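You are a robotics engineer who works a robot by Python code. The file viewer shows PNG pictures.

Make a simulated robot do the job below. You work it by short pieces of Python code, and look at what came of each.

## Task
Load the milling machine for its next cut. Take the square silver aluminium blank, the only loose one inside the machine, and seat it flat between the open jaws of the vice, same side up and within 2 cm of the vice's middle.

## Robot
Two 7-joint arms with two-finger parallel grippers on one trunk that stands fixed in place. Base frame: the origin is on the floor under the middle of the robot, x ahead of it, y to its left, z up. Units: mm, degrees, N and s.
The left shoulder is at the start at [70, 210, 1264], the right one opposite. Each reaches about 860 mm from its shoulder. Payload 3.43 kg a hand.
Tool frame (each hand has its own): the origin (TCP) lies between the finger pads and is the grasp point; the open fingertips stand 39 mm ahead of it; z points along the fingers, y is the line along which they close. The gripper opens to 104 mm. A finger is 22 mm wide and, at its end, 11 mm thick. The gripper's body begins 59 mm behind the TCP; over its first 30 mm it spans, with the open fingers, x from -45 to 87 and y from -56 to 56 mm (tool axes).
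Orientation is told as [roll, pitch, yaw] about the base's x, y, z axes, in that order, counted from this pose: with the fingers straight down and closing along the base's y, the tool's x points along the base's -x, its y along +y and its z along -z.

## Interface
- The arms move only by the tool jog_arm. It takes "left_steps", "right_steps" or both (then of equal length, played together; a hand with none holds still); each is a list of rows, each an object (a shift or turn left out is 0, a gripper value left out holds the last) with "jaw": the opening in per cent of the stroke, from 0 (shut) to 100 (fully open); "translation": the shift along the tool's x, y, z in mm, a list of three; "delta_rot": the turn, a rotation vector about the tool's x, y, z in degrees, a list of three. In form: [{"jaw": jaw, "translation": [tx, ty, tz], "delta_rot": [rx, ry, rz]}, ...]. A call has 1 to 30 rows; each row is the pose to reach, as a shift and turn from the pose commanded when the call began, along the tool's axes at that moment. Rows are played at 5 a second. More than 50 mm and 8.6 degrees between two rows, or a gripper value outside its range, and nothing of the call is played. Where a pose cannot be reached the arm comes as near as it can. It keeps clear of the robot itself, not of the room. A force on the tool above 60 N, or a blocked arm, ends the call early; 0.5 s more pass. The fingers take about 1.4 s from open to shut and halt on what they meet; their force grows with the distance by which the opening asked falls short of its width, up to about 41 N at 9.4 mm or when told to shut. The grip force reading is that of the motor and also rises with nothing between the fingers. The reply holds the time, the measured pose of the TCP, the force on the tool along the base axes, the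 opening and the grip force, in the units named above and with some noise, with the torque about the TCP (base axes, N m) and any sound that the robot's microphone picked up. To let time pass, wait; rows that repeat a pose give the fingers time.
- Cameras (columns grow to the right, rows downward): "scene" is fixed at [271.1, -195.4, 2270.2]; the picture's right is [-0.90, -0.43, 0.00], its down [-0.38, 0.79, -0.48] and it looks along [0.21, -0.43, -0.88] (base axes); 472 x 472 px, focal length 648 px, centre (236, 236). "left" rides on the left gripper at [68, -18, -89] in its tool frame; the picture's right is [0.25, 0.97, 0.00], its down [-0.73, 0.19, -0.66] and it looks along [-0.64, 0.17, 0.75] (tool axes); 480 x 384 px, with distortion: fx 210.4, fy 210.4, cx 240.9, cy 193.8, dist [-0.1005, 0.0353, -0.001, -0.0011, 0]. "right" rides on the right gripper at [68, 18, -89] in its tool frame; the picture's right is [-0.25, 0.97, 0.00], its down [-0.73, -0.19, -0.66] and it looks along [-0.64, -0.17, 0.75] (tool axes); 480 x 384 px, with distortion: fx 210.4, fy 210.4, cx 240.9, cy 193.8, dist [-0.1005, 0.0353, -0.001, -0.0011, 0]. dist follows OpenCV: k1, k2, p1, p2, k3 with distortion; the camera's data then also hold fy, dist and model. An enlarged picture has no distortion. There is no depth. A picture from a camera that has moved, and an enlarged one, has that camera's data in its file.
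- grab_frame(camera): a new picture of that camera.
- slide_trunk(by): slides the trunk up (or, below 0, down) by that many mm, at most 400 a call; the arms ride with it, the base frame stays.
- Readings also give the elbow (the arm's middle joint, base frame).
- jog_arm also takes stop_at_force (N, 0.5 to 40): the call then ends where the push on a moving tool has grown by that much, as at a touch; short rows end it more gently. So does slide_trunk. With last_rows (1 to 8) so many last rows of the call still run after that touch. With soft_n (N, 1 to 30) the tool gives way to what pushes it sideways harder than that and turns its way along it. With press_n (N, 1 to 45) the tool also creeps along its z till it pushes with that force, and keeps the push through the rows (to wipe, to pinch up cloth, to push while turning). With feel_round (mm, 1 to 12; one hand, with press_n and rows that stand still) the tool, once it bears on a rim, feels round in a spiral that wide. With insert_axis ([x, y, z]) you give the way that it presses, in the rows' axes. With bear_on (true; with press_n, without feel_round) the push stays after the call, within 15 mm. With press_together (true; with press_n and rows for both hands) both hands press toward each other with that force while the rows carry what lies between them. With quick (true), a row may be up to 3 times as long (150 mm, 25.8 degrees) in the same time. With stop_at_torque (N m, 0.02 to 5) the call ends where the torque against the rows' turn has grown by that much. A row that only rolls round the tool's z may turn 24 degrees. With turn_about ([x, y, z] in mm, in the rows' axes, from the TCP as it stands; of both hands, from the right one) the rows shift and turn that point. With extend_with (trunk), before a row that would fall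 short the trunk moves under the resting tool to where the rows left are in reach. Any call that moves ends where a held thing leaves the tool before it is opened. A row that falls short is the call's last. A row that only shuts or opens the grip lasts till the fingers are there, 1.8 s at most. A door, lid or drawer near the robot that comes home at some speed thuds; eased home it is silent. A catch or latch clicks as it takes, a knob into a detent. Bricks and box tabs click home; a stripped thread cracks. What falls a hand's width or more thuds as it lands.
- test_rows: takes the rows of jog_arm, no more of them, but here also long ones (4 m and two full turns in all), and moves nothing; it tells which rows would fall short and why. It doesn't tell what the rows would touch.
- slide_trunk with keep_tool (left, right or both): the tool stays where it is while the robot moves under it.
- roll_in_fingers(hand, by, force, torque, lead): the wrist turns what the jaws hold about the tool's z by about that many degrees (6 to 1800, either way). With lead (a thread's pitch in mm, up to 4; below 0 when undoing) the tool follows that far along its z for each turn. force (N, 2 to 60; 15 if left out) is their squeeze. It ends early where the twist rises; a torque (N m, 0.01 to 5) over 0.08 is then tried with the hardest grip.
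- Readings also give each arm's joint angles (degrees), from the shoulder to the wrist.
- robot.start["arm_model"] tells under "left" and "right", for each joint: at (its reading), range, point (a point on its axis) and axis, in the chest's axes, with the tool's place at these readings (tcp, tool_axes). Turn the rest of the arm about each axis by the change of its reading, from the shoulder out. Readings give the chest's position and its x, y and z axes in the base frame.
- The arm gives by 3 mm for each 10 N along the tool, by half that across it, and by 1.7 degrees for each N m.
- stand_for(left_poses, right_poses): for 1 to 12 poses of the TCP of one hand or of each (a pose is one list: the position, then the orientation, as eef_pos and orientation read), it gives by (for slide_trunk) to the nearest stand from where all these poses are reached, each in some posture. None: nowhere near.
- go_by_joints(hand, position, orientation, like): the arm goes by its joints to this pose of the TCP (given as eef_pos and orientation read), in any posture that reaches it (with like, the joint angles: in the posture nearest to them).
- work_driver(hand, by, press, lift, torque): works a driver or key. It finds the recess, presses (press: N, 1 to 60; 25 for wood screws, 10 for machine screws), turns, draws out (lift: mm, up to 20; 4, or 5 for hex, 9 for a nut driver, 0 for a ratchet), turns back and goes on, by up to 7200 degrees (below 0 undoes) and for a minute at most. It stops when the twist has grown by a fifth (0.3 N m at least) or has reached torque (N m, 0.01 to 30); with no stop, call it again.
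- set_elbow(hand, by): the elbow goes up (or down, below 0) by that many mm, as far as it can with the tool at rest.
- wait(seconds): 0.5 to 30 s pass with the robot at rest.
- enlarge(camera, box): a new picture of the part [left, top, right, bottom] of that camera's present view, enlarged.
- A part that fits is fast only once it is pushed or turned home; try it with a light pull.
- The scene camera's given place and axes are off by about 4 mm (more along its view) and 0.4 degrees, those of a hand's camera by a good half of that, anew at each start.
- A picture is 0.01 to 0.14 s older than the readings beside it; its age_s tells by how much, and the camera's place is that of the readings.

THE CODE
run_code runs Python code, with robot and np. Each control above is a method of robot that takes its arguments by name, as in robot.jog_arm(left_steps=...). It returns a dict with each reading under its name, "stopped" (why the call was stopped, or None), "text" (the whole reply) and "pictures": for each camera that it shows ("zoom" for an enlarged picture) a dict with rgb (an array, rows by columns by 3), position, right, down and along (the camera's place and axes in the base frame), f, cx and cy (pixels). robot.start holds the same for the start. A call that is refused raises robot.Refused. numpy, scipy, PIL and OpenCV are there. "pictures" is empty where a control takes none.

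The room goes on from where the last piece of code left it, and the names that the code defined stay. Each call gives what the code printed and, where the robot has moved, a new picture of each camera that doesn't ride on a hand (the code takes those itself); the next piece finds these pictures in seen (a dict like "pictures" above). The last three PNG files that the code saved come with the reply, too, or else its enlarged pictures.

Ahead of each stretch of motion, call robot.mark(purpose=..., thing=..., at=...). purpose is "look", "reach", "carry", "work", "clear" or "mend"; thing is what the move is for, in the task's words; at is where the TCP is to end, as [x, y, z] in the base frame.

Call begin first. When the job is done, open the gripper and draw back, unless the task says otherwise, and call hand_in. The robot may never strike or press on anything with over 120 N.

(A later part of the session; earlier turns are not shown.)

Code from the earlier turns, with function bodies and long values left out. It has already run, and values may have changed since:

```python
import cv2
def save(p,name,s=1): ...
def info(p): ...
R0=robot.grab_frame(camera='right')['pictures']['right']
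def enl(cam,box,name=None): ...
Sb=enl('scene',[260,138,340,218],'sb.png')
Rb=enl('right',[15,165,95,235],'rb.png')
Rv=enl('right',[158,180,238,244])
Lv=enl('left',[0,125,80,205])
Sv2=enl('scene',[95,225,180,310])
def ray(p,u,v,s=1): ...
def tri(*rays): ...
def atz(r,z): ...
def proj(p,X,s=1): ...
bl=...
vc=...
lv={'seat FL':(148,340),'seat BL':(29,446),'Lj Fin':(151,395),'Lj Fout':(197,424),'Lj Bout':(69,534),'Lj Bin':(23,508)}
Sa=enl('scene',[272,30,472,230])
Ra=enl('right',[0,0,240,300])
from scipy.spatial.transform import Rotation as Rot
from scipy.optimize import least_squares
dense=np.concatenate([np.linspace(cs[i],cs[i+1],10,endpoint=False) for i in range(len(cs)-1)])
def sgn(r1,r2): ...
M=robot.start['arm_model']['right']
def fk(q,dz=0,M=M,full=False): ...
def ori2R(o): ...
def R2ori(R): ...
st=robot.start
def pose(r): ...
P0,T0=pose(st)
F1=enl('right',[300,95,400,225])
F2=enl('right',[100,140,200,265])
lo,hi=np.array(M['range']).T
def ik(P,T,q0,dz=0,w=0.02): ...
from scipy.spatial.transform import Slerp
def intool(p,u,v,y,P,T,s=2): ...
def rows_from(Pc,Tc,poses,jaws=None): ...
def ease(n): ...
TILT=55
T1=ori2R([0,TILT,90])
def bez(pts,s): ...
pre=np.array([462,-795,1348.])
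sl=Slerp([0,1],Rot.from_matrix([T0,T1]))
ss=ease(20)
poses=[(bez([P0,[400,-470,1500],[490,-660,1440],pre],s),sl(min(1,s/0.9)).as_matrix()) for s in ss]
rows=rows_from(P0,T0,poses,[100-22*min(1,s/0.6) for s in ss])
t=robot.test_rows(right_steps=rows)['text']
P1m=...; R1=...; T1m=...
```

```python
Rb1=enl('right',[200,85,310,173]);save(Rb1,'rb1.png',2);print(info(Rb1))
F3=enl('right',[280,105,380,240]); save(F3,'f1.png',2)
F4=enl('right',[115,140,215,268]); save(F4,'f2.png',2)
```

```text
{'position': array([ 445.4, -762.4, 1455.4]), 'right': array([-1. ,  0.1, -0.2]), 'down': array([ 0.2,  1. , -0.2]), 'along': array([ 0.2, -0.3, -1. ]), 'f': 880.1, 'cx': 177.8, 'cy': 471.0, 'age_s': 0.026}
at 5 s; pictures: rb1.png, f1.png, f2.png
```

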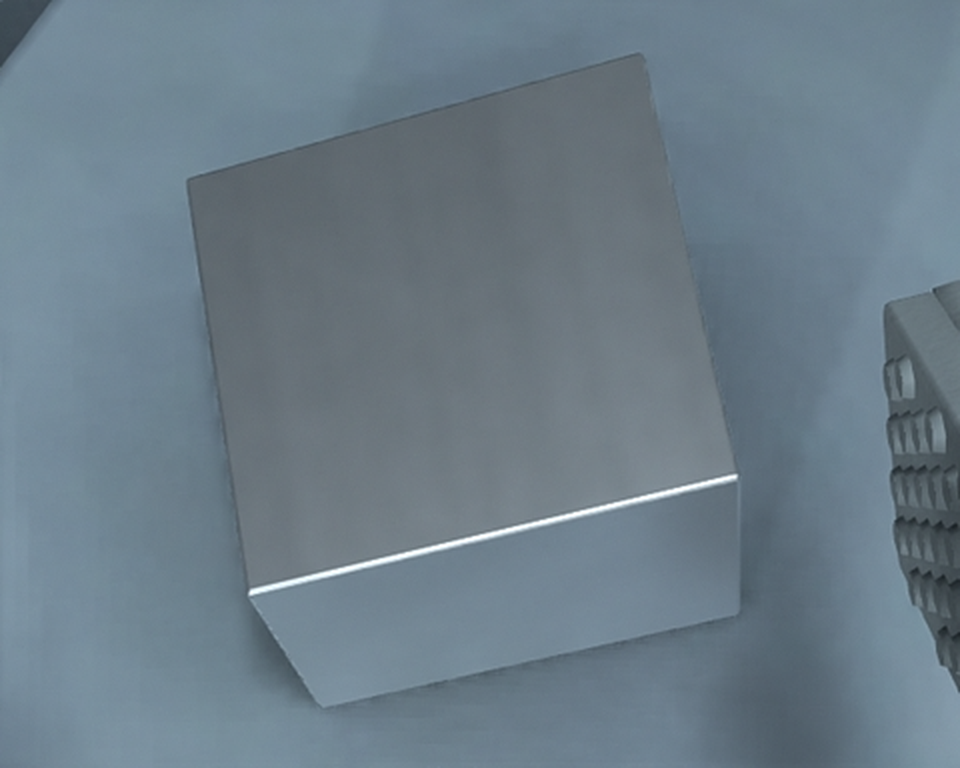

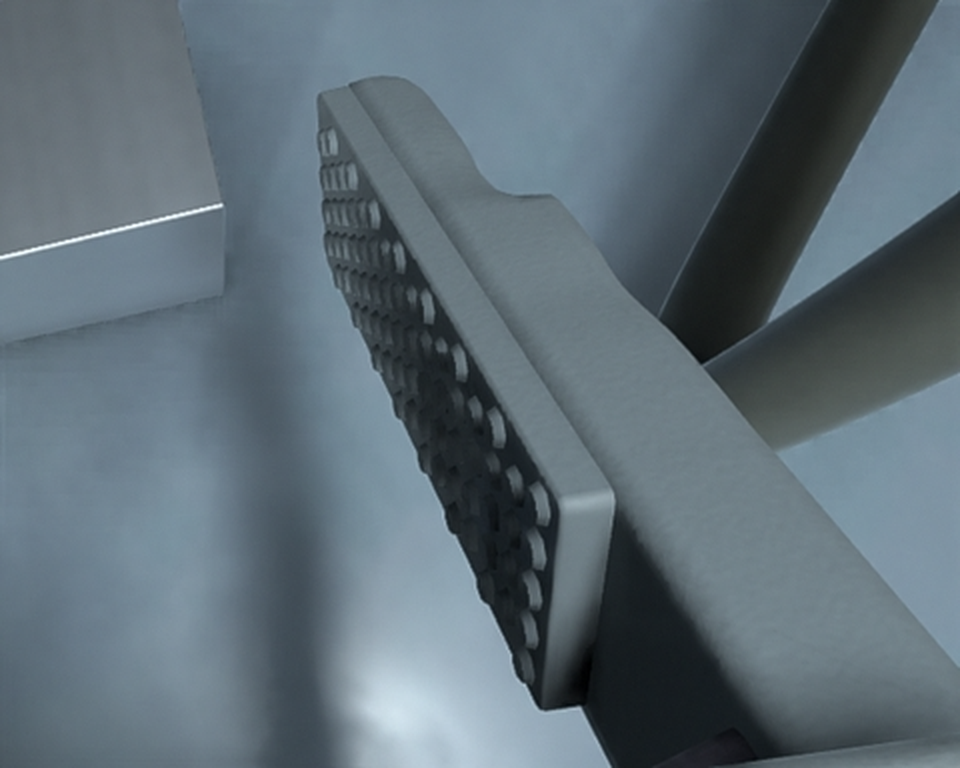

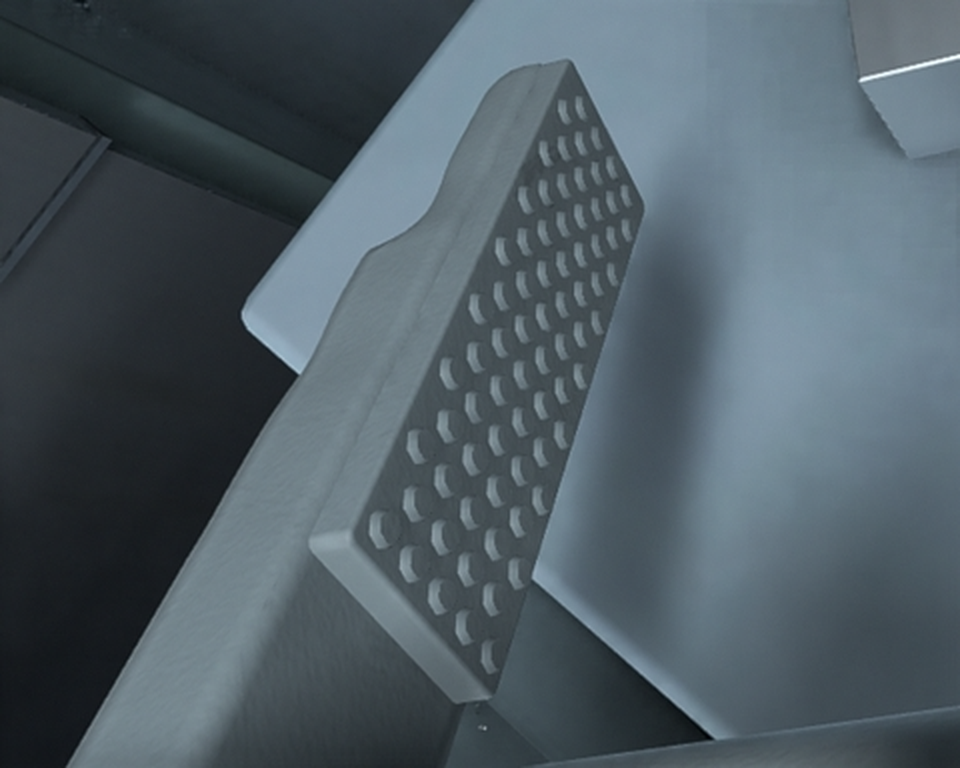

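```python
# observations: (view, picture, scale, point name, pixel)
obs=[]
bn={'top near-right':(-1,1,1),'top near-left':(1,1,1),'top far-left':(1,-1,1),'top far-right':(-1,-1,1),'bot near-right':(-1,1,0),'bot near-left':(1,1,0)}
b1={'top near-right':(738,476),'top near-left':(249,593),'top far-left':(187,179),'top far-right':(644,53),'bot near-right':(740,613),'bot near-left':(323,708)}
for k,(a,b) in bl.items():
    obs+=[('S',Sb,1,('b',bn[k]),a),('R0',Rb,1,('b',bn[k]),b),('R1',Rb1,2,('b',bn[k]),b1[k])]
for k,(a,b) in vc.items():
    obs+=[('S',Sv2,2,('v',k),a),('R0',Rv,2,('v',k),b)]
for k,c in lv.items(): obs.append(('L0',Lv,2,('v',k),c))
for vw,pic,y,qs in [('R0',F1,52.1,{(1,1):(299,117),(-1,0):(569,723),(1,0):(612,503)}),('R0',F2,-52.1,{(1,1):(581,67),(-1,1):(660,212),(-1,0):(472,686),(1,0):(322,535)}),
                    ('R1',F3,40,{(1,1):(318,93),(-1,0):(540,711),(1,0):(560,502)}),('R1',F4,-40,{(1,1):(569,58),(-1,1):(645,209),(-1,0):(493,699),(1,0):(353,535)})]:
    for k,q in qs.items(): obs.append((vw,pic,2,('p',(k[0],y,k[1])),q))
views={'R0':(P0,T0),'R1':(P1m,T1m)}
par={'camR':(np.zeros(6),[2.5]*3+[.25]*3),'S':(np.zeros(6),[4,4,7]+[.4]*3),'L0':(np.zeros(6),[2.5]*3+[.25]*3),
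     'R0':(np.zeros(6),[.7]*3+[.1]*3),'R1':(np.zeros(6),[.7]*3+[.1]*3),
     'b':(np.array([450,-860,1250,0,55,34.]),[100]*6),'v':(np.array([664,-597,1203,44,43,69,65,12,73,15.]),[100]*10),'p':(np.array([10.5,38,-30.]),[1,1.5,10])}
def vpt(v,k):
    u=np.array([np.cos(np.radians(v[3])),np.sin(np.radians(v[3])),0]);w=np.array([u[1],-u[0],0])
    a,b=k.split(); sw=1 if b[0]=='B' else -1
    if a=='seat': return v[:3]+u*v[4]/2*(1 if b[1]=='L' else -1)+w*sw*v[5]/2
    su=1 if a=='Lj' else -1
    return v[:3]+u*su*(v[6]/2+(v[7] if 'out' in b else 0))+w*sw*v[8]/2+[0,0,v[9]]
def bpt(b,k):
    return b[:3]+Rot.from_euler('z',b[3],degrees=True).apply([k[0]*b[4]/2,k[1]*b[4]/2,k[2]*b[5]])
def adj(p,e):
    A=np.array([p['right'],p['down'],p['along']]).T
    A2=A@Rot.from_rotvec(e[3:],degrees=True).as_matrix()
    q=dict(p);q['position']=p['position']+A@e[:3];q['right'],q['down'],q['along']=A2.T;return q
def camof(X,vw,pic,rigid=False):
    if vw[0]=='R': return adj(pic,X['camR']+(0 if rigid else X[vw]))
    return adj(pic,X[vw])
def point(X,vw,n):
    if n[0]=='b': return bpt(X['b'],n[1])
    if n[0]=='b2': return bpt(X['b2'],n[1])
    if n[0]=='v': return vpt(X['v'],n[1])
    if n[0]=='p':
        P,T=views[vw];p=X['p'];return P+T@[n[1][0]*p[0],n[1][1],p[1] if n[1][2] else p[2]]
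def solve(show=True):
    keys=list(par);x0=np.concatenate([par[k][0] for k in keys]);sg=np.concatenate([par[k][1] for k in keys])
    def un(x):
        X={};i=0
        for k in keys: n=len(par[k][0]);X[k]=x[i:i+n];i+=n
        return X
    def f(x):
        X=un(x);r=[]
        for vw,pic,s,n,q in obs:
            r.append((proj(camof(X,vw,pic,n[0]=='p'),point(X,vw,n),s)-q)/(5 if n[0]=='p' else 1.0*s))
        return np.r_[np.concatenate(r),(x-x0)/sg]
    so=least_squares(f,x0);X=un(so.x);sd=un(np.sqrt(np.diag(np.linalg.inv(so.jac.T@so.jac))))
    if show:
        with np.printoptions(precision=2):
            for k in keys: print(k,X[k],sd[k])
            print('rms',np.sqrt(np.mean(so.fun[:2*len(obs)]**2)),np.abs(so.fun[:2*len(obs)]).max())
    return X
X=solve()
```

```text
camR [ 0.04  0.93  2.68  0.11 -0.06 -0.07] [0.27 0.86 0.94 0.13 0.12 0.1 ]
S [ 2.94 -2.04  2.35  0.49  0.16  0.13] [3.14 3.29 2.18 0.16 0.15 0.15]
L0 [-0.39  0.95  0.04 -0.04  0.02 -0.03] [2.16 2.02 2.23 0.2  0.14 0.18]
R0 [ 0.13  0.19 -0.09  0.01 -0.   -0.04] [0.67 0.65 0.67 0.09 0.09 0.08]
R1 [ 0.17  0.04  0.21  0.01  0.   -0.01] [0.66 0.68 0.67 0.1  0.1  0.09]
b [ 455.88 -882.36 1233.41    0.14   56.47   37.07] [0.77 1.54 1.67 0.17 0.26 0.3 ]
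v [ 670.05 -606.32 1199.42   44.82   43.03   70.91   65.09   11.2    75.34
   15.06] [1.73 1.47 2.52 0.15 0.31 0.43 0.36 0.18 0.38 0.26]
p [ 10.5   37.36 -31.02] [0.15 1.15 1.21]
rms 1.5744975852093923 5.564001890353984
at 5 s; pictures: none, as the robot has not moved
```

```python
def resid(X):
    for vw,pic,s,n,q in obs:
        print(vw,n,proj(camof(X,vw,pic,n[0]=='p'),point(X,vw,n),s)-q)
resid(X)
for k,(a,b) in bl.items():
    print(k,*tri(ray(Rb,*b),ray(Rb1,*b1[k],2)),*tri(ray(Sb,*a),ray(Rb1,*b1[k],2)))
print(ray(R1,443,209,2)[1]*1000,ray(Rb1,187,179,2)[1]*1000)
print(ray(R0,70,400,2)[1]*1000,ray(Rb,116,192)[1]*1000)
```

```text
S ('b', (-1, 1, 1)) [0.1 0.7]
R0 ('b', (-1, 1, 1)) [-0.3  0.6]
R1 ('b', (-1, 1, 1)) [1.8 1.2]
S ('b', (1, 1, 1)) [-0.4 -1. ]
R0 ('b', (1, 1, 1)) [-0.2  0.1]
R1 ('b', (1, 1, 1)) [-0.3  0.7]
S ('b', (1, -1, 1)) [-0.3  0.3]
R0 ('b', (1, -1, 1)) [-0.7 -0.1]
R1 ('b', (1, -1, 1)) [1.2 0.9]
S ('b', (-1, -1, 1)) [0.4 0.5]
R0 ('b', (-1, -1, 1)) [-0.   0.7]
R1 ('b', (-1, -1, 1)) [-1.5 -0.3]
S ('b', (-1, 1, 0)) [ 0.5 -0.4]
R0 ('b', (-1, 1, 0)) [0.2 1.1]
R1 ('b', (-1, 1, 0)) [-0.  -0.9]
S ('b', (1, 1, 0)) [-0.5 -0. ]
R0 ('b', (1, 1, 0)) [ 0.8 -2.4]
R1 ('b', (1, 1, 0)) [-1.3 -1.9]
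S ('v', 'seat BL') [1.  0.7]
R0 ('v', 'seat BL') [-1.1  0.6]
S ('v', 'seat BR') [-1.3 -0.7]
R0 ('v', 'seat BR') [-0.3 -1. ]
S ('v', 'seat FR') [-0.2  0.8]
R0 ('v', 'seat FR') [-2.  -1.2]
S ('v', 'seat FL') [-0.2 -0.5]
R0 ('v', 'seat FL') [0.9 1.6]
S ('v', 'Lj Bout') [-0.2  0.8]
R0 ('v', 'Lj Bout') [ 0.4 -0.6]
S ('v', 'Lj Bin') [-1.4 -1.2]
R0 ('v', 'Lj Bin') [ 1.1 -0.9]
S ('v', 'Lj Fin') [ 0.4 -0.5]
R0 ('v', 'Lj Fin') [-0.6 -0.7]
S ('v', 'Lj Fout') [ 0.8 -0.3]
R0 ('v', 'Lj Fout') [-0.3  1.6]
S ('v', 'Rj Bin') [0.3 0.1]
R0 ('v', 'Rj Bin') [-0.3  0.4]
S ('v', 'Rj Bout') [-0.3 -0.4]
R0 ('v', 'Rj Bout') [ 0.3 -0. ]
S ('v', 'Rj Fout') [0.4 0.1]
R0 ('v', 'Rj Fout') [ 1.4 -0.7]
S ('v', 'Rj Fin') [1.2 0.8]
R0 ('v', 'Rj Fin') [1.2 0.9]
L0 ('v', 'seat FL') [-0.1 -0.4]
L0 ('v', 'seat BL') [ 0.3 -0.1]
L0 ('v', 'Lj Fin') [-0.7  0.5]
L0 ('v', 'Lj Fout') [0.2 1.2]
L0 ('v', 'Lj Bout') [ 0.3 -0.1]
L0 ('v', 'Lj Bin') [ 0.  -1.1]
R0 ('p', (1, 52.1, 1)) [ 1.1 10.3]
R0 ('p', (-1, 52.1, 0)) [ 8.9 23.9]
R0 ('p', (1, 52.1, 0)) [15.2 24.9]
R0 ('p', (1, -52.1, 1)) [-5.7 14.1]
R0 ('p', (-1, -52.1, 1)) [-2.4 13. ]
R0 ('p', (-1, -52.1, 0)) [-4.3 25. ]
R0 ('p', (1, -52.1, 0)) [-12.5  21.5]
R1 ('p', (1, 40, 1)) [-7.2 -9.7]
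R1 ('p', (-1, 40, 0)) [-13.4 -25.4]
R1 ('p', (1, 40, 0)) [-16.1 -22. ]
R1 ('p', (1, -40, 1)) [  8.3 -10.9]
R1 ('p', (-1, -40, 1)) [  6.1 -15.1]
R1 ('p', (-1, -40, 0)) [ 10.5 -27.8]
R1 ('p', (1, -40, 0)) [ 10.2 -24.8]
top near-right [ 426.7 -856.2 1269.1] [0.0, 0.0] [ 428.3 -857.5 1252.7] [6.9, 6.9]
top near-left [ 483.9 -856.  1269.4] [0.3, 0.3] [ 510.3 -918.4 1145. ] [0.2, 0.2]
top far-left [ 484.6 -914.4 1268.4] [0.1, 0.1] [ 449.9 -780.8 1432.7] [0.3, 0.3]
top far-right [ 426.6 -913.5 1269. ] [0.2, 0.2] [ 427.3 -885.5 1294. ] [6.5, 6.5]
bot near-right [ 426.5 -855.6 1232.1] [0.2, 0.2] [ 428.5 -860.9 1206. ] [6.3, 6.3]
bot near-left [ 483.3 -854.  1235. ] [0.2, 0.2] [ 499.  -887.7 1153.3] [1.3, 1.3]
[ 159.8 -621.7 -766.8] [ 160.7 -622.4 -766. ]
[ 271.1 -818.4 -506.7] [ 270.3 -820.1 -504.4]
at 5 s; pictures: none, as the robot has not moved
```

```python
par['p']=(np.array([10.5,38.5,-30.,3,5]),[1,1.,10,10,10])
def point(X,vw,n):
    if n[0]=='b': return bpt(X['b'],n[1])
    if n[0]=='b2': return bpt(X['b2'],n[1])
    if n[0]=='v': return vpt(X['v'],n[1])
    if n[0]=='p':
        P,T=views[vw];p=X['p'];y=n[1][1]
        dz=0 if abs(y)>50 else (p[3] if abs(y)>35 else p[4])
        return P+T@[n[1][0]*p[0],y,dz+(p[1] if n[1][2] else p[2])]
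X=solve()
for q in [(128,445),(110,467),(60,498),(0,530)]:
    r2=ray(camof(X,'R0',Ra),*q,2);best=None
    for d in dense[65:]:
        p,e=tri(ray(camof(X,'S',Sa),*d,2),r2)
        if best is None or e[0]<best[1]: best=(p,e[0])
    print('conduit',best)
```

```text
camR [-0.03  1.71  2.34  0.15 -0.04 -0.1 ] [0.27 0.71 0.78 0.13 0.11 0.1 ]
S [ 2.88 -2.09  2.75  0.48  0.15  0.1 ] [3.14 3.29 2.18 0.16 0.15 0.15]
L0 [-0.46  1.03  0.02 -0.05  0.03 -0.05] [2.16 2.01 2.23 0.2  0.14 0.18]
R0 [ 0.16  0.09 -0.04  0.02  0.01 -0.02] [0.67 0.65 0.67 0.09 0.09 0.08]
R1 [ 0.13 -0.01  0.13  0.01 -0.   -0.01] [0.66 0.68 0.67 0.1  0.1  0.09]
b [ 455.98 -881.52 1234.11    0.18   56.39   37.02] [0.77 1.39 1.52 0.17 0.25 0.3 ]
v [ 669.85 -605.76 1199.97   44.85   42.99   70.83   65.03   11.18   75.25
   15.05] [1.7  1.38 2.39 0.15 0.31 0.43 0.36 0.18 0.37 0.26]
p [ 10.46  38.43 -29.67  -4.69   5.  ] [ 0.15  0.87  0.97  0.28 10.  ]
rms 0.4934531727973316 2.3757348037265444
conduit (array([ 371.9, -804.6, 1274.4]), 0.0)
conduit (array([ 368.5, -777.5, 1317.7]), 0.1)
conduit (array([ 372.8, -807.4, 1339.9]), 0.1)
conduit (array([ 363.6, -797.2, 1385.1]), 0.0)
at 5 s; pictures: none, as the robot has not moved
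```

```python
def short(r): 
    print({k:r[k] for k in ['stopped','time_s','right_eef_pos','right_orientation','right_force','right_moment','right_width','right_grip_force','right_elbow']})
    for l in r['text'].split('\n'):
        if not l.startswith(('left_','right_','time_s','chest','trunk','right joints')): print(l)
G=np.array([456,-867,1280.])
ss=ease(8)
poses=[(bez([P1m,[456,-835,1320],G],s),T1m) for s in ss]
rows=rows_from(P1m,T1m,poses)
t=robot.test_rows(right_steps=rows+rows_from(P1m,T1m,[(G+[0,0,30],T1m)]))['text'];print(t)
if 'every row' in t:
    robot.mark(purpose='reach',thing='square silver aluminium blank',at=[float(x) for x in G])
    r=robot.jog_arm(right_steps=rows);short(r)
    R2=robot.grab_frame(camera='right')['pictures']['right'];save(R2,'r2.png',2);P2m,T2m=pose(r)
    Rb2=enl('right',[150,90,350,280]);save(Rb2,'rb2.png',2)
```

```text
every row is in reach
{'stopped': None, 'time_s': 7.5, 'right_eef_pos': [453.1, -864.3, 1280.8], 'right_orientation': [-0.1, 54.9, 89.8], 'right_force': [-0.2, 0.7, 0.4], 'right_moment': [-0.01, -0.01, -0.01], 'right_width': 79.9, 'right_grip_force': 0.1, 'right_elbow': [312.2, -431.8, 1409.7]}
at 8 s; pictures: scene, r2.png, rb2.png
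```

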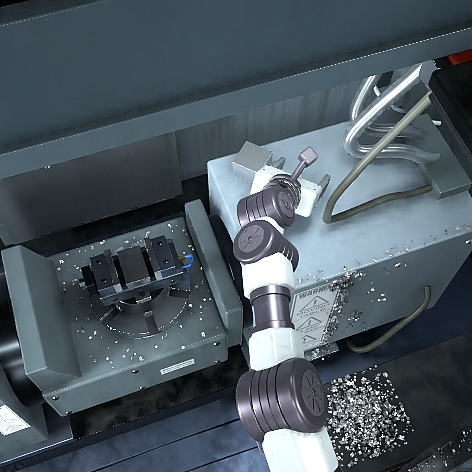

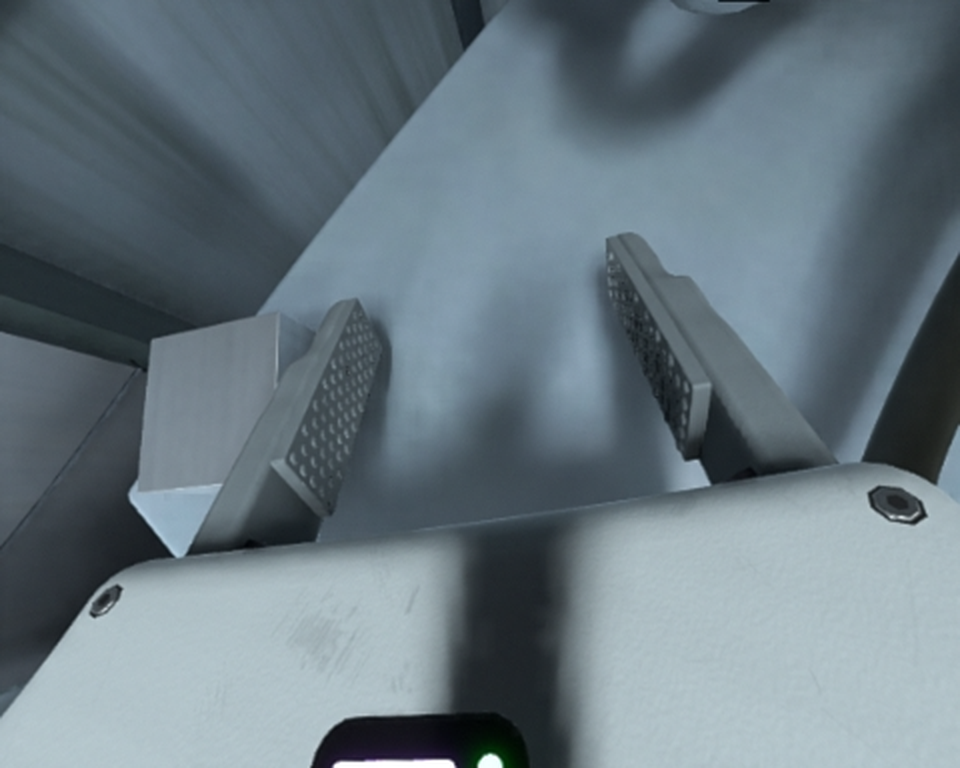

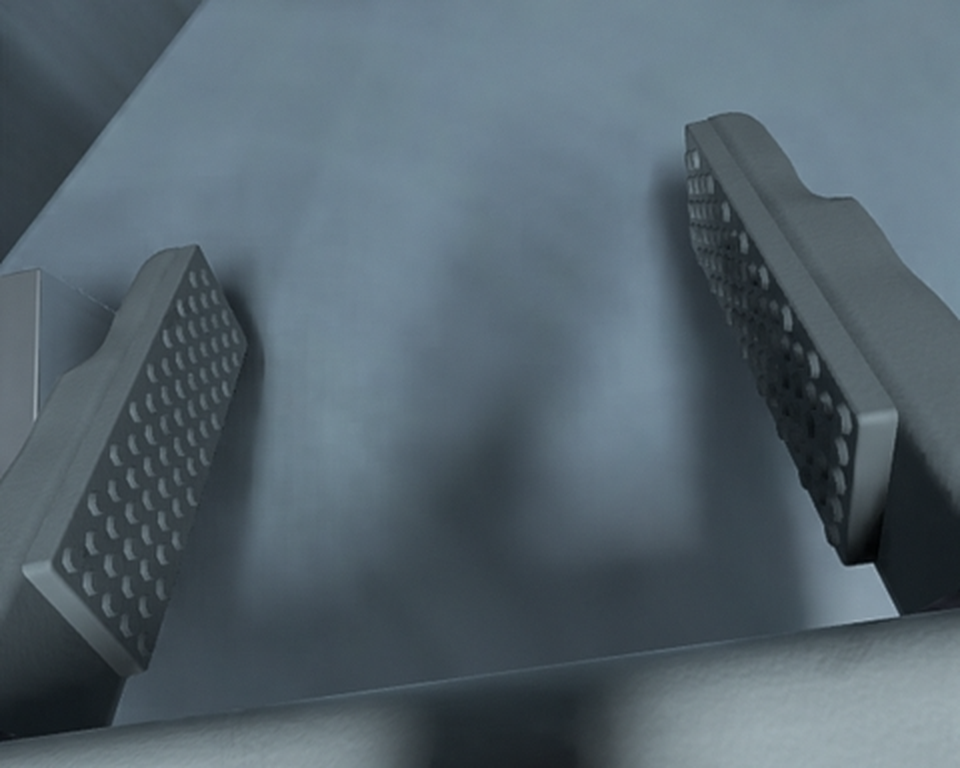

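```python
print(r['text'])
Rb2=enl('right',[50,140,180,290]);save(Rb2,'rb2.png',2)
Sb2=enl('scene',[212,120,292,200]);save(Sb2,'sb2.png',2)
S2=robot.grab_frame(camera='scene')['pictures']['scene'];save(S2,'s2.png',2)
```

```text
time_s: 7.5
left_eef_pos: [307.4, -35.1, 1557.2]
left_orientation: [0.0, 0.1, 0.1]
left_force: [-0.1, -0.9, 0.2]
left_moment: [0.04, 0.02, 0.02]
left_width: 104.3
left_grip_force: 0.0
left_joint angles: [169.0, -0.9, -125.7, 58.9, 20.1, 115.1, -107.8]
left_elbow: [152.6, 178.0, 1608.0]
right_eef_pos: [453.1, -864.3, 1280.8]
right_orientation: [-0.1, 54.9, 89.8]
right_force: [-0.2, 0.7, 0.4]
right_moment: [-0.01, -0.01, -0.01]
right_width: 79.9
right_grip_force: 0.1
right_joint angles: [124.3, 34.5, 119.7, 42.1, -1.1, 36.4, 43.5]
right_elbow: [312.2, -431.8, 1409.7]
right joints allow a turn about the tool's z of: [160.0, -270.0]
trunk travel left (down, up): [-759.0, 181.0]
chest position: [3.0, -3.6, 1264.1]
chest axes: [[1.0, 0.0, -0.0029], [0.0, 1.0, 0.0023], [0.0029, -0.0023, 1.0]]
at 8 s; pictures: rb2.png, sb2.png, s2.png
```

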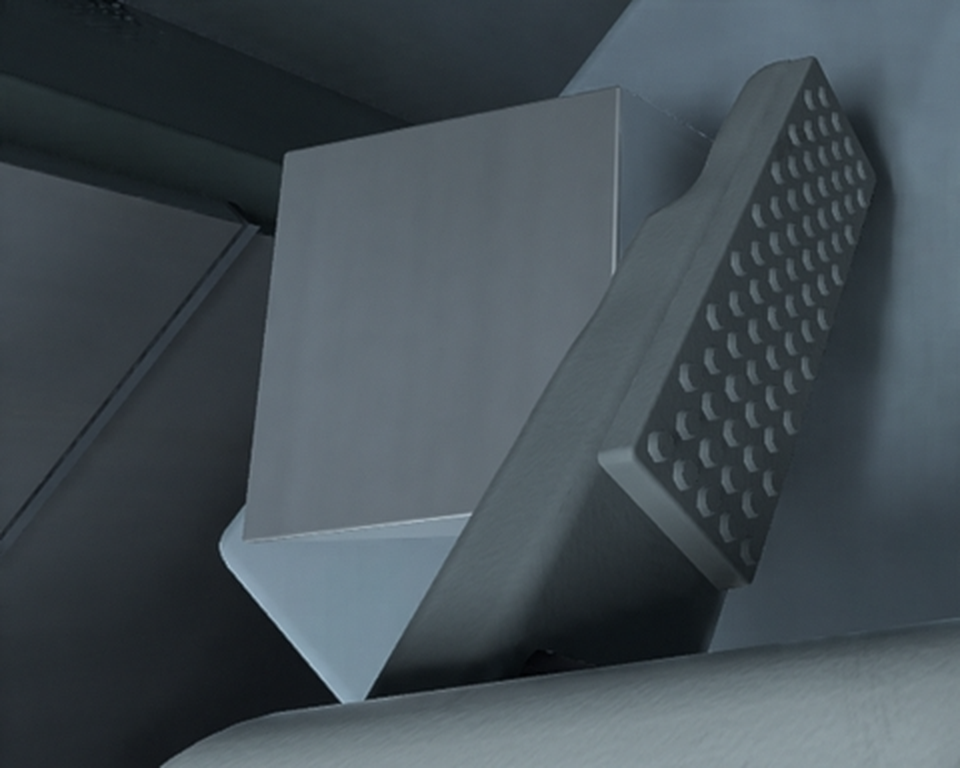

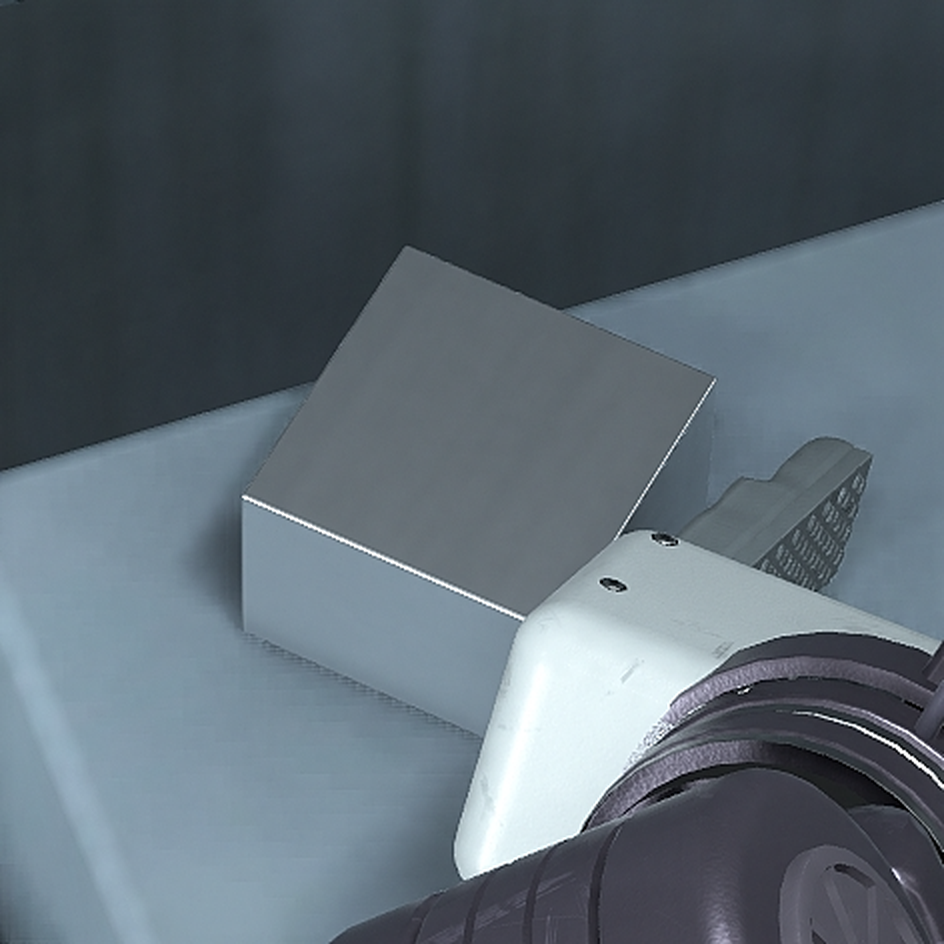

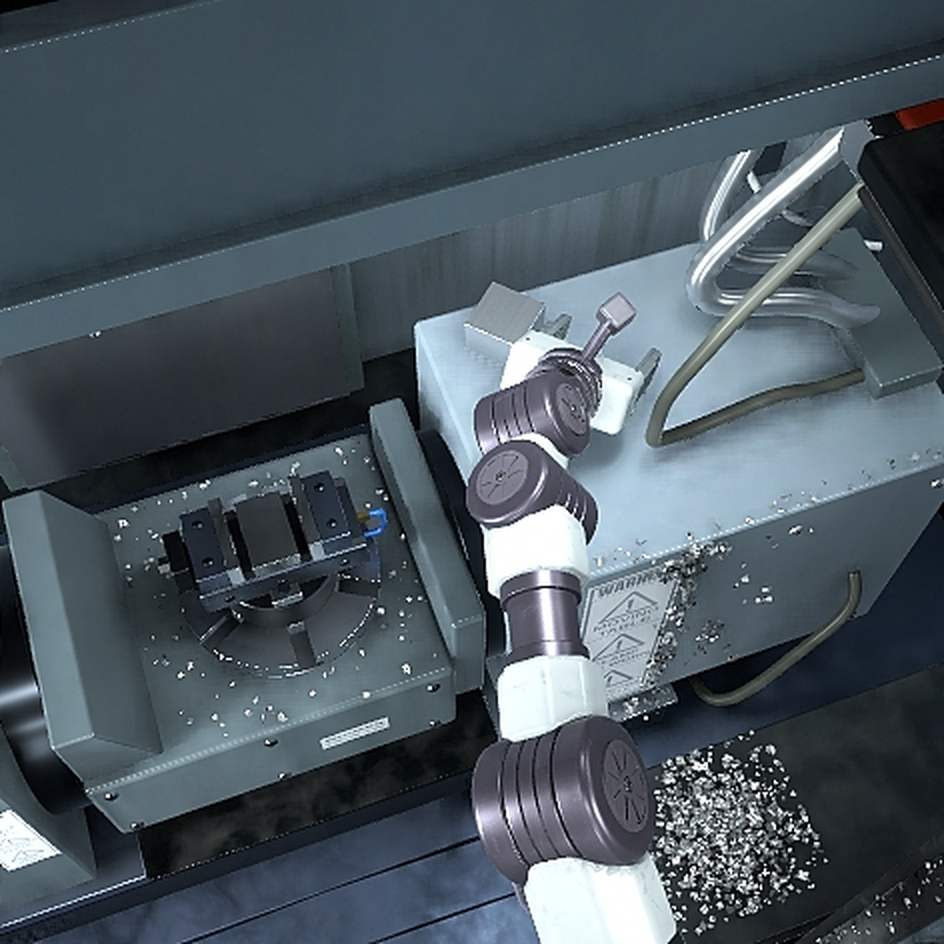

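```python
views['R2']=(P2m,T2m);par['R2']=(np.zeros(6),[.7]*3+[.1]*3)
par['b2']=(np.array([550,-860,-5.]),[100]*3)
def point(X,vw,n):
    if n[0]=='b': return bpt(X['b'],n[1])
    if n[0]=='b2':
        b=X['b'].copy();b[[0,1,3]]=X['b2'];return bpt(b,n[1])
    if n[0]=='v': return vpt(X['v'],n[1])
    if n[0]=='p':
        P,T=views[vw];p=X['p'];y=n[1][1]
        dz=0 if abs(y)>50 else (p[3] if abs(y)>35 else p[4])
        return P+T@[n[1][0]*p[0],y,dz+(p[1] if n[1][2] else p[2])]
n0=len(obs)
for k,q in {(1,1,1):(242,495),(1,-1,1):(407,245),(-1,-1,1):(717,378),(1,1,0):(244,631)}.items(): obs.append(('S',Sb2,2,('b2',k),q))
for k,q in {(1,1,1):(243,542),(1,-1,1):(285,153),(-1,-1,1):(618,86)}.items(): obs.append(('R2',Rb2,2,('b2',k),q))
X=solve()
for vw,pic,s,n,q in obs[n0:]: print(vw,n,proj(camof(X,vw,pic),point(X,vw,n),s)-q)
print('edge',atz(ray(camof(X,'S',Sb2),0,472,2),1234),atz(ray(camof(X,'S',Sb2),943,202,2),1234))
bx,by,byaw=X['b2']
def grasp(tilt,yaw):
    T=ori2R([0,tilt,90+yaw]);h=T[:,2].copy();h[2]=0;h/=np.linalg.norm(h)
    a=np.radians(90-tilt);back=(18.3/np.tan(a)-18.3*np.tan(a))/3
    apex=np.array([bx,by,X['b'][2]+18.7])+h*back
    return apex-T@[-11,0,31],T
q2=np.array(r['right_joint angles'])
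for tilt in (55,60,65,70,75):
    Gp,Tg=grasp(tilt,byaw)
    print(tilt,Gp,[ (ik(Gp,Tg,q2,dz)[0][3].round(1),round(ik(Gp,Tg,q2,dz)[1],1)) for dz in (0,50,100,150)])
    print(robot.test_rows(right_steps=rows_from(P2m,T2m,[(P2m+[0,50,40],T2m),(Gp+[0,60,40],Tg),(Gp,Tg),(Gp+[-5,5,20],Tg)]))['text'],robot.stand_for(right_poses=[list(Gp)+list(R2ori(Tg))])['text'])
    Gp,Tg=grasp(tilt,byaw+90)
    print('  other face',Gp,[ (ik(Gp,Tg,q2,dz)[0][3].round(1),round(ik(Gp,Tg,q2,dz)[1],1)) for dz in (0,100)])
```

```text
camR [-0.06  1.65  2.37  0.13 -0.02 -0.08] [0.26 0.69 0.76 0.12 0.11 0.1 ]
S [ 3.06 -1.96  3.46  0.47  0.14  0.09] [3.07 3.23 1.91 0.15 0.15 0.14]
L0 [-0.51  0.99 -0.01 -0.04  0.03 -0.04] [2.15 2.01 2.22 0.2  0.14 0.18]
R0 [ 0.17  0.04 -0.01  0.03  0.01 -0.02] [0.66 0.65 0.67 0.09 0.09 0.08]
R1 [ 0.22  0.25  0.11 -0.    0.   -0.01] [0.57 0.55 0.59 0.09 0.09 0.09]
b [ 455.9  -881.17 1233.88    0.18   56.38   37.13] [0.62 1.07 1.18 0.16 0.2  0.28]
v [ 669.37 -605.32 1200.34   44.86   42.94   70.74   64.96   11.17   75.17
   15.04] [1.45 1.15 2.1  0.15 0.3  0.4  0.33 0.18 0.33 0.26]
p [ 10.46  38.46 -29.62  -4.69   5.  ] [ 0.15  0.86  0.95  0.28 10.  ]
R2 [-0.13 -0.27 -0.03  0.01 -0.01  0.01] [0.56 0.57 0.59 0.1  0.1  0.1 ]
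b2 [ 551.24 -873.24   -2.76] [0.72 1.06 0.25]
rms 0.48596469068335 2.5267417288130787
S ('b2', (1, 1, 1)) [0.9 0.9]
S ('b2', (1, -1, 1)) [-0.5  1.2]
S ('b2', (-1, -1, 1)) [-0.1  0.2]
S ('b2', (1, 1, 0)) [-0.4 -1.8]
R2 ('b2', (1, 1, 1)) [-0.3 -0.5]
R2 ('b2', (1, -1, 1)) [0.1 0.6]
R2 ('b2', (-1, -1, 1)) [ 0.1 -0.3]
edge [ 630.8 -857.7 1234. ] [ 511.3 -976.4 1234. ]
55 [ 551.9 -858.6 1279.4] [(np.float64(10.7), np.float64(39.0)), (np.float64(10.7), np.float64(32.7)), (np.float64(10.7), np.float64(29.4)), (np.float64(10.7), np.float64(29.3))]
right hand would fall short: row 2, 3, 4 (row 2: the arm is stretched; short by 17.0 mm and 0.0 degrees; no clear posture reaches the last pose from here; with extend_with the robot looks for a place from which the rows are in reach) by: None
  other face [ 536.6 -872.5 1279.4] [(np.float64(27.3), np.float64(86.5)), (np.float64(24.8), np.float64(82.9))]
60 [ 551.9 -859.  1277.6] [(np.float64(10.7), np.float64(31.7)), (np.float64(10.7), np.float64(26.2)), (np.float64(10.7), np.float64(23.9)), (np.float64(10.7), np.float64(24.8))]
right hand would fall short: row 3, 4 (row 3: the arm is stretched; short by 73.0 mm and 0.0 degrees; no clear posture reaches the last pose from here; with extend_with the robot looks for a place from which the rows are in reach) by: None
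  other face [ 537.  -872.6 1277.6] [(np.float64(27.0), np.float64(83.1)), (np.float64(22.4), np.float64(81.0))]
65 [ 551.9 -860.  1275.7] [(np.float64(10.7), np.float64(25.6)), (np.float64(10.7), np.float64(21.2)), (np.float64(10.7), np.float64(19.9)), (np.float64(10.7), np.float64(21.9))]
right hand would fall short: row 3, 4 (row 3: the arm is stretched; short by 56.0 mm and 0.0 degrees; no clear posture reaches the last pose from here; with extend_with the robot looks for a place from which the rows are in reach) by: None
  other face [ 538.  -872.6 1275.7] [(np.float64(25.9), np.float64(80.8)), (np.float64(18.6), np.float64(79.9))]
70 [ 551.8 -862.4 1273.5] [(np.float64(10.7), np.float64(21.3)), (np.float64(10.7), np.float64(17.9)), (np.float64(10.7), np.float64(17.8)), (np.float64(10.7), np.float64(21.0))]
right hand would fall short: row 3, 4 (row 3: the arm is stretched; short by 42.0 mm and 0.0 degrees; no clear posture reaches the last pose from here; with extend_with the robot looks for a place from which the rows are in reach) by: None
  other face [ 540.4 -872.7 1273.5] [(np.float64(23.7), np.float64(79.6)), (np.float64(10.6), np.float64(48.5))]
75 [ 551.5 -867.3 1271.2] [(np.float64(10.7), np.float64(19.5)), (np.float64(10.7), np.float64(17.3)), (np.float64(10.7), np.float64(18.4)), (np.float64(10.7), np.float64(22.8))]
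right hand would fall short: row 3, 4 (row 3: the arm is stretched; short by 38.0 mm and 0.0 degrees; no clear posture reaches the last pose from here; with extend_with the robot looks for a place from which the rows are in reach) by: None
  other face [ 545.3 -873.  1271.2] [(np.float64(19.8), np.float64(79.7)), (np.float64(10.6), np.float64(49.2))]
at 8 s; pictures: scene
```

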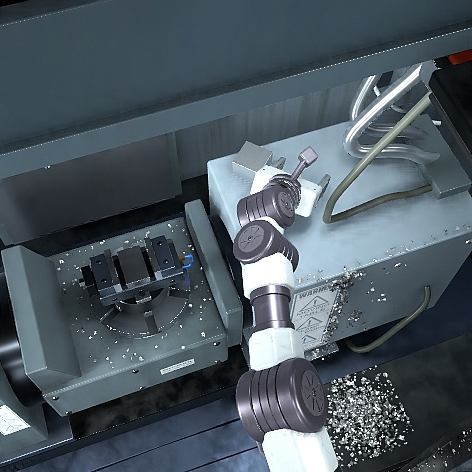

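```python
bc=np.array([bx,by,0]);zb=X['b'][2]
def around(tilt,yaw,ahead,clear=6):
    T=ori2R([0,tilt,90+yaw]);h=T[:,2].copy();h[2]=0;h/=np.linalg.norm(h)
    m=np.radians(yaw-byaw);half=28.2*(np.cos(m)+np.sin(m))
    apex=bc+[0,0,zb+16]+h*ahead+T[:,1]*(52-half-clear)
    return apex-T@[-11,0,39],T
for tilt in (60,65,70):
  for yaw in (10,15,20,25):
    A,Ta=around(tilt,yaw,12)
    q,e=ik(A,Ta,q2);pts=fk(q,0,full=True)[2]
    t=robot.test_rows(right_steps=rows_from(P2m,T2m,[(P2m+[0,25,35],T2m),(A+[-10,25,40],Ta),(A,Ta),(A+[-45,12,0],Ta)]))['text']
    print(tilt,yaw,A,q[3].round(1),round(e,1),np.linalg.norm(pts[5]-pts[1]).round(1),t[:110])
```

```text
60 10 [ 536.3 -859.3 1278.9] 10.9 1.5 656.8 every row is in reach
60 15 [ 536.8 -860.2 1278.9] 23.9 0.0 652.3 every row is in reach
60 20 [ 537.1 -861.1 1278.9] 29.6 0.0 647.3 every row is in reach
60 25 [ 537.2 -861.8 1278.9] 32.5 0.0 643.7 every row is in reach
65 10 [ 535.9 -857.  1276.3] 30.6 0.0 646.9 every row is in reach
65 15 [ 536.2 -857.9 1276.3] 36.6 0.0 640.1 every row is in reach
65 20 [ 536.3 -858.8 1276.3] 40.5 0.0 634.6 every row is in reach
65 25 [ 536.2 -859.6 1276.3] 42.7 0.0 630.7 every row is in reach
70 10 [ 535.5 -854.8 1273.6] 38.8 0.0 637.0 every row is in reach
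70 15 [ 535.7 -855.8 1273.6] 43.8 0.0 629.7 every row is in reach
70 20 [ 535.6 -856.7 1273.6] 47.3 0.0 623.8 every row is in reach
70 25 [ 535.2 -857.7 1273.6] 49.5 0.0 619.5 every row is in reach
at 8 s; pictures: scene
```

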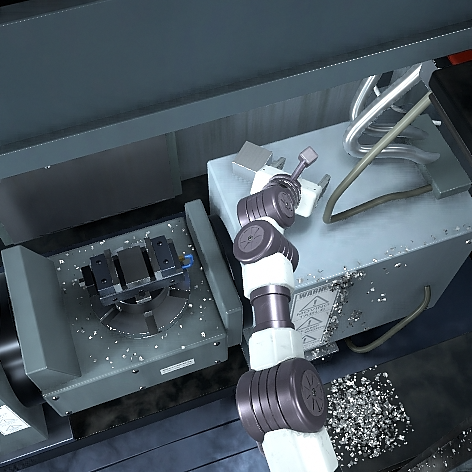

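```python
from scipy.interpolate import CubicSpline
def spl(W,ss):
    W=np.array(W,float);d=np.r_[0,np.cumsum(np.linalg.norm(np.diff(W,axis=0),axis=1))];d/=d[-1]
    return CubicSpline(d,W,bc_type='natural')(ss)
def boxdist(pts,c,yaw,half):
    l=Rot.from_euler('z',-yaw,degrees=True).apply(pts-c);q=np.abs(l)-half
    return (np.linalg.norm(np.maximum(q,0),axis=1)+np.minimum(q.max(1),0)).min()
def fingerpts(P,T,w):
    dz=-(104-w)*0.18
    g=np.array([[x,s*(w/2+y*(11 if z>15 else 20)),z+dz] for x in (-11,0,11) for s in(-1,1) for y in (0,.5,1) for z in np.linspace(-50,39,31)])
    return P+g@T.T
A,Ta=around(65,12,12,8);A[2]+=1
Pref=np.array([454.5,-865,1280.])
ss=ease(15)
Ps=spl([Pref,[456,-849,1312],[495,-838,1324],[533,-843,1312],A],ss)
sl=Slerp([0,1],Rot.from_matrix([T2m,Ta]))
poses=[(p,sl(np.clip((s-.08)/.67,0,1)).as_matrix()) for p,s in zip(Ps,ss)]
jaws=[78+22*np.clip((s-.25)/.25,0,1) for s in ss]
cl=[round(float(boxdist(fingerpts(p,T,j*1.04),np.array([bx,by,zb+18.55]),byaw,np.array([28.2,28.2,18.55]))),1) for (p,T),j in zip(poses,jaws)]
print(cl)
rows=rows_from(Pref,T2m,poses,jaws)
t=robot.test_rows(right_steps=rows)['text'];print(t)
chk=enl('scene',[212,120,292,200]);df=np.abs(cv2.GaussianBlur(chk['rgb'].astype(np.float32),(5,5),0)-cv2.GaussianBlur(Sb2['rgb'].astype(np.float32),(5,5),0)).max();print('change',df)
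if 'every row' in t and min(cl)>5 and df<25:
    robot.mark(purpose='mend',thing='square silver aluminium blank',at=[float(x) for x in A])
    r=robot.jog_arm(right_steps=rows);short(r)
    R3=robot.grab_frame(camera='right')['pictures']['right'];save(R3,'r3.png',2);P3m,T3m=pose(r)
```

```text
[9.5, 14.1, 18.3, 19.3, 19.7, 22.9, 24.7, 24.8, 23.2, 19.6, 17.1, 15.0, 11.6, 8.9, 8.0]
every row is in reach
change 2.0859375
{'stopped': None, 'time_s': 11.1, 'right_eef_pos': [536.4, -856.2, 1278.0], 'right_orientation': [0.3, 65.1, 102.3], 'right_force': [-0.1, 0.3, -0.3], 'right_moment': [-0.02, -0.01, 0.0], 'right_width': 104.0, 'right_grip_force': 0.0, 'right_elbow': [329.6, -423.8, 1375.9]}
at 11 s; pictures: scene, r3.png
```

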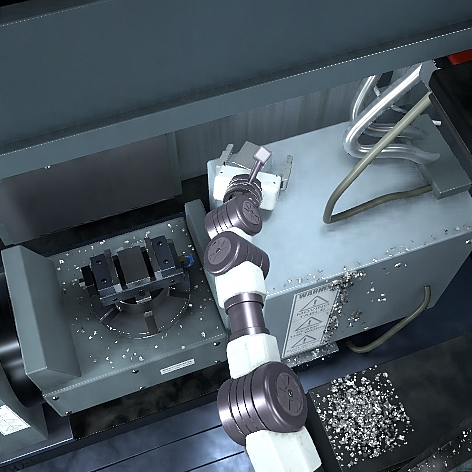

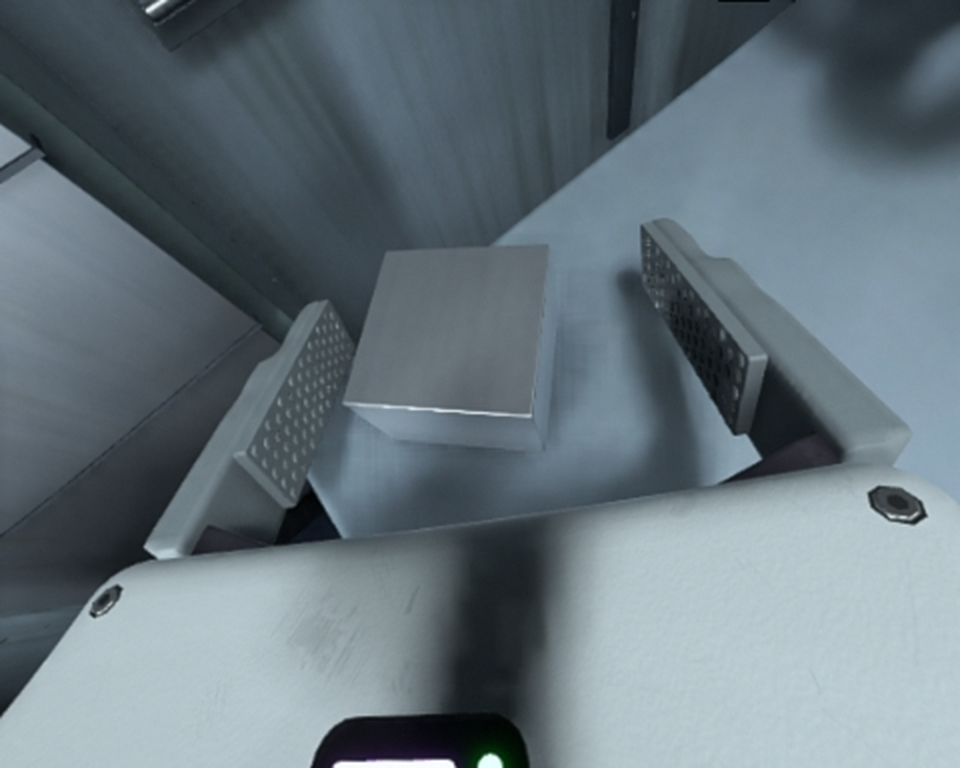

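```python
h=T3m[:,2].copy();h[2]=0;h/=np.linalg.norm(h);lat=T3m[:,1]
offs=[(2.5,2,-.7),(5,5,-1.5),(4,10,-1.5),(2.5,15,-1.5),(1,19,-1.5),(0,22,-1.5),(-.5,24,-1.5)]
poses=[(P3m+a*h+b*lat+[0,0,c],T3m) for a,b,c in offs]
jaws=[100,100,93,86,79,72,66]
rows=rows_from(P3m,T3m,poses,jaws)
t=robot.test_rows(right_steps=rows)['text'];print(t)
if 'every row' in t:
    robot.mark(purpose='reach',thing='square silver aluminium blank',at=[float(x) for x in poses[-1][0]])
    r=robot.jog_arm(right_steps=rows);short(r)
    R4=robot.grab_frame(camera='right')['pictures']['right'];save(R4,'r4.png',2);P4m,T4m=pose(r)
    Rb4=enl('right',[140,90,340,260]);save(Rb4,'rb4.png',2)
```

```text
every row is in reach
{'stopped': None, 'time_s': 12.9, 'right_eef_pos': [513.6, -861.4, 1276.8], 'right_orientation': [0.3, 65.1, 102.5], 'right_force': [1.2, -0.7, 1.2], 'right_moment': [-0.04, -0.09, 0.02], 'right_width': 69.0, 'right_grip_force': 0.5, 'right_elbow': [329.5, -420.3, 1391.2]}
at 13 s; pictures: scene, r4.png, rb4.png
```

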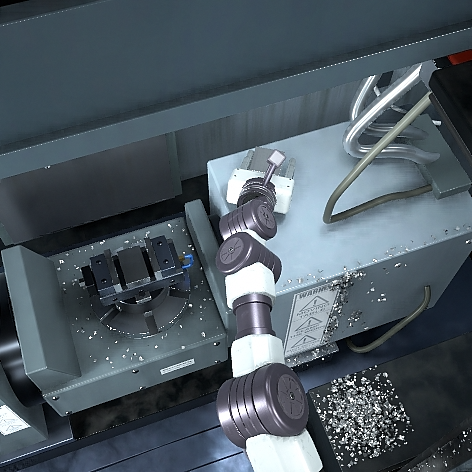

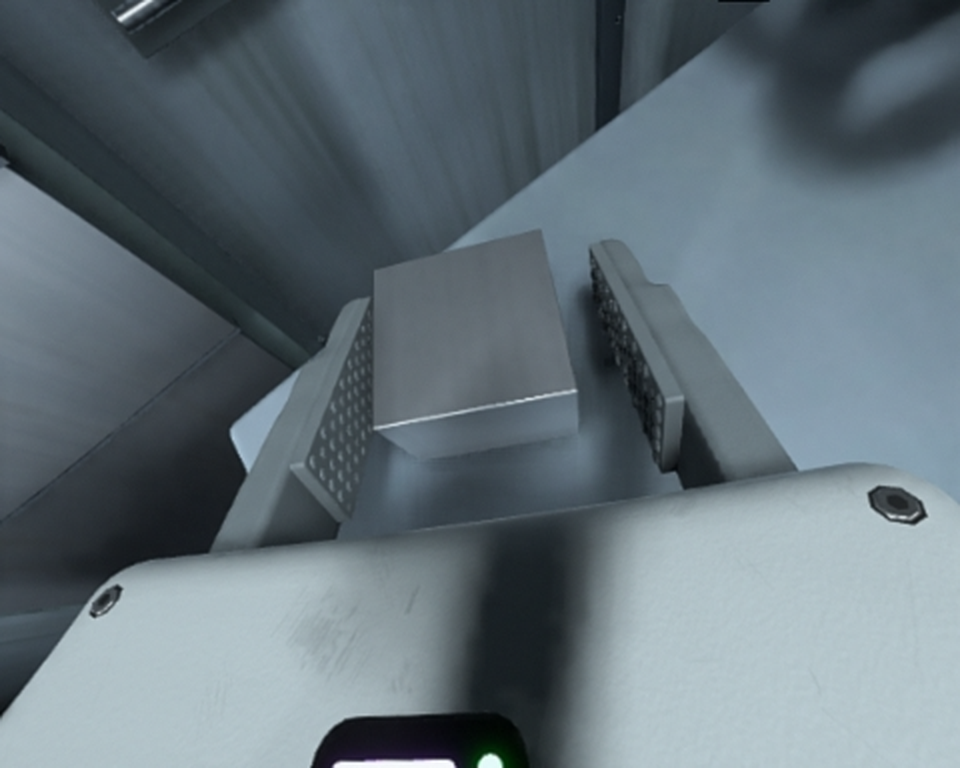

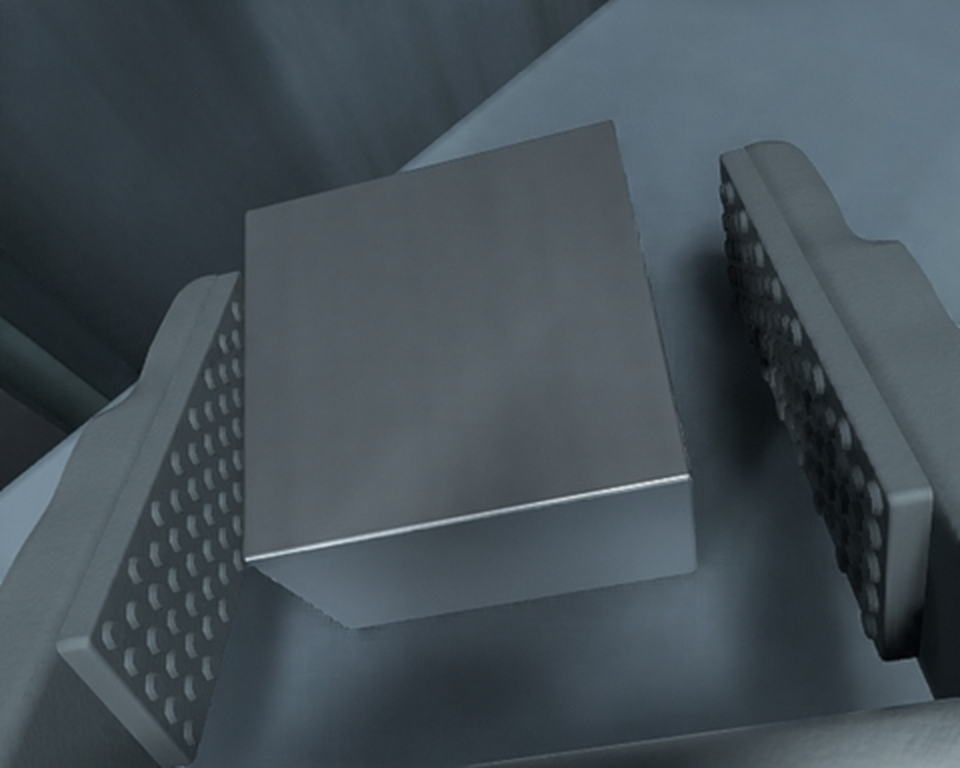

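```python
def fitblank(pic,pts,c0,yaw0,s=2,extra=None):
    cam=adj(pic,X['camR']);a,hh=X['b'][4:6]
    def f(x):
        R=Rot.from_euler('xyz',x[3:],degrees=True)
        return np.concatenate([proj(cam,x[:3]+R.apply([k[0]*a/2,k[1]*a/2,k[2]*hh]),s)-q for k,q in pts.items()])
    so=least_squares(f,np.r_[c0,0,0,yaw0]);return so.x,np.abs(so.fun).max()
xb,e=fitblank(Rb4,{(1,1,1):(244,560),(-1,1,1):(691,477),(1,-1,1):(245,211),(-1,-1,1):(613,120),(1,1,0):(354,630),(-1,1,0):(696,571)},[520,-880,1234],12)
print(xb,e)
c4=adj(Rb4,X['camR'])
print([intool(c4,*q,y,P4m,T4m) for q,y in [((720,156),34.5),((887,499),34.5),((241,271),-34.5),((87,643),-34.5)]])
apex=P4m+T4m@[-11,0,31];print('apex ahead of centre',(apex-xb[:3])@h,'above bottom',apex[2]-xb[2],'lateral',(xb[:3]-P4m)@T4m[:,1])
```

```text
[ 522.3 -877.2 1233.4   -0.     0.3   12. ] 3.9551303582987885
[array([12.4, 34.5, 25.8]), array([ 11.6,  34.5, -37.4]), array([  8.8, -34.5,  34.5]), array([  8.9, -34.5, -35. ])]
apex ahead of centre 6.253942711583699 above bottom 20.35561945771974 lateral -5.278445176525499
at 13 s; pictures: none, as the robot has not moved
```

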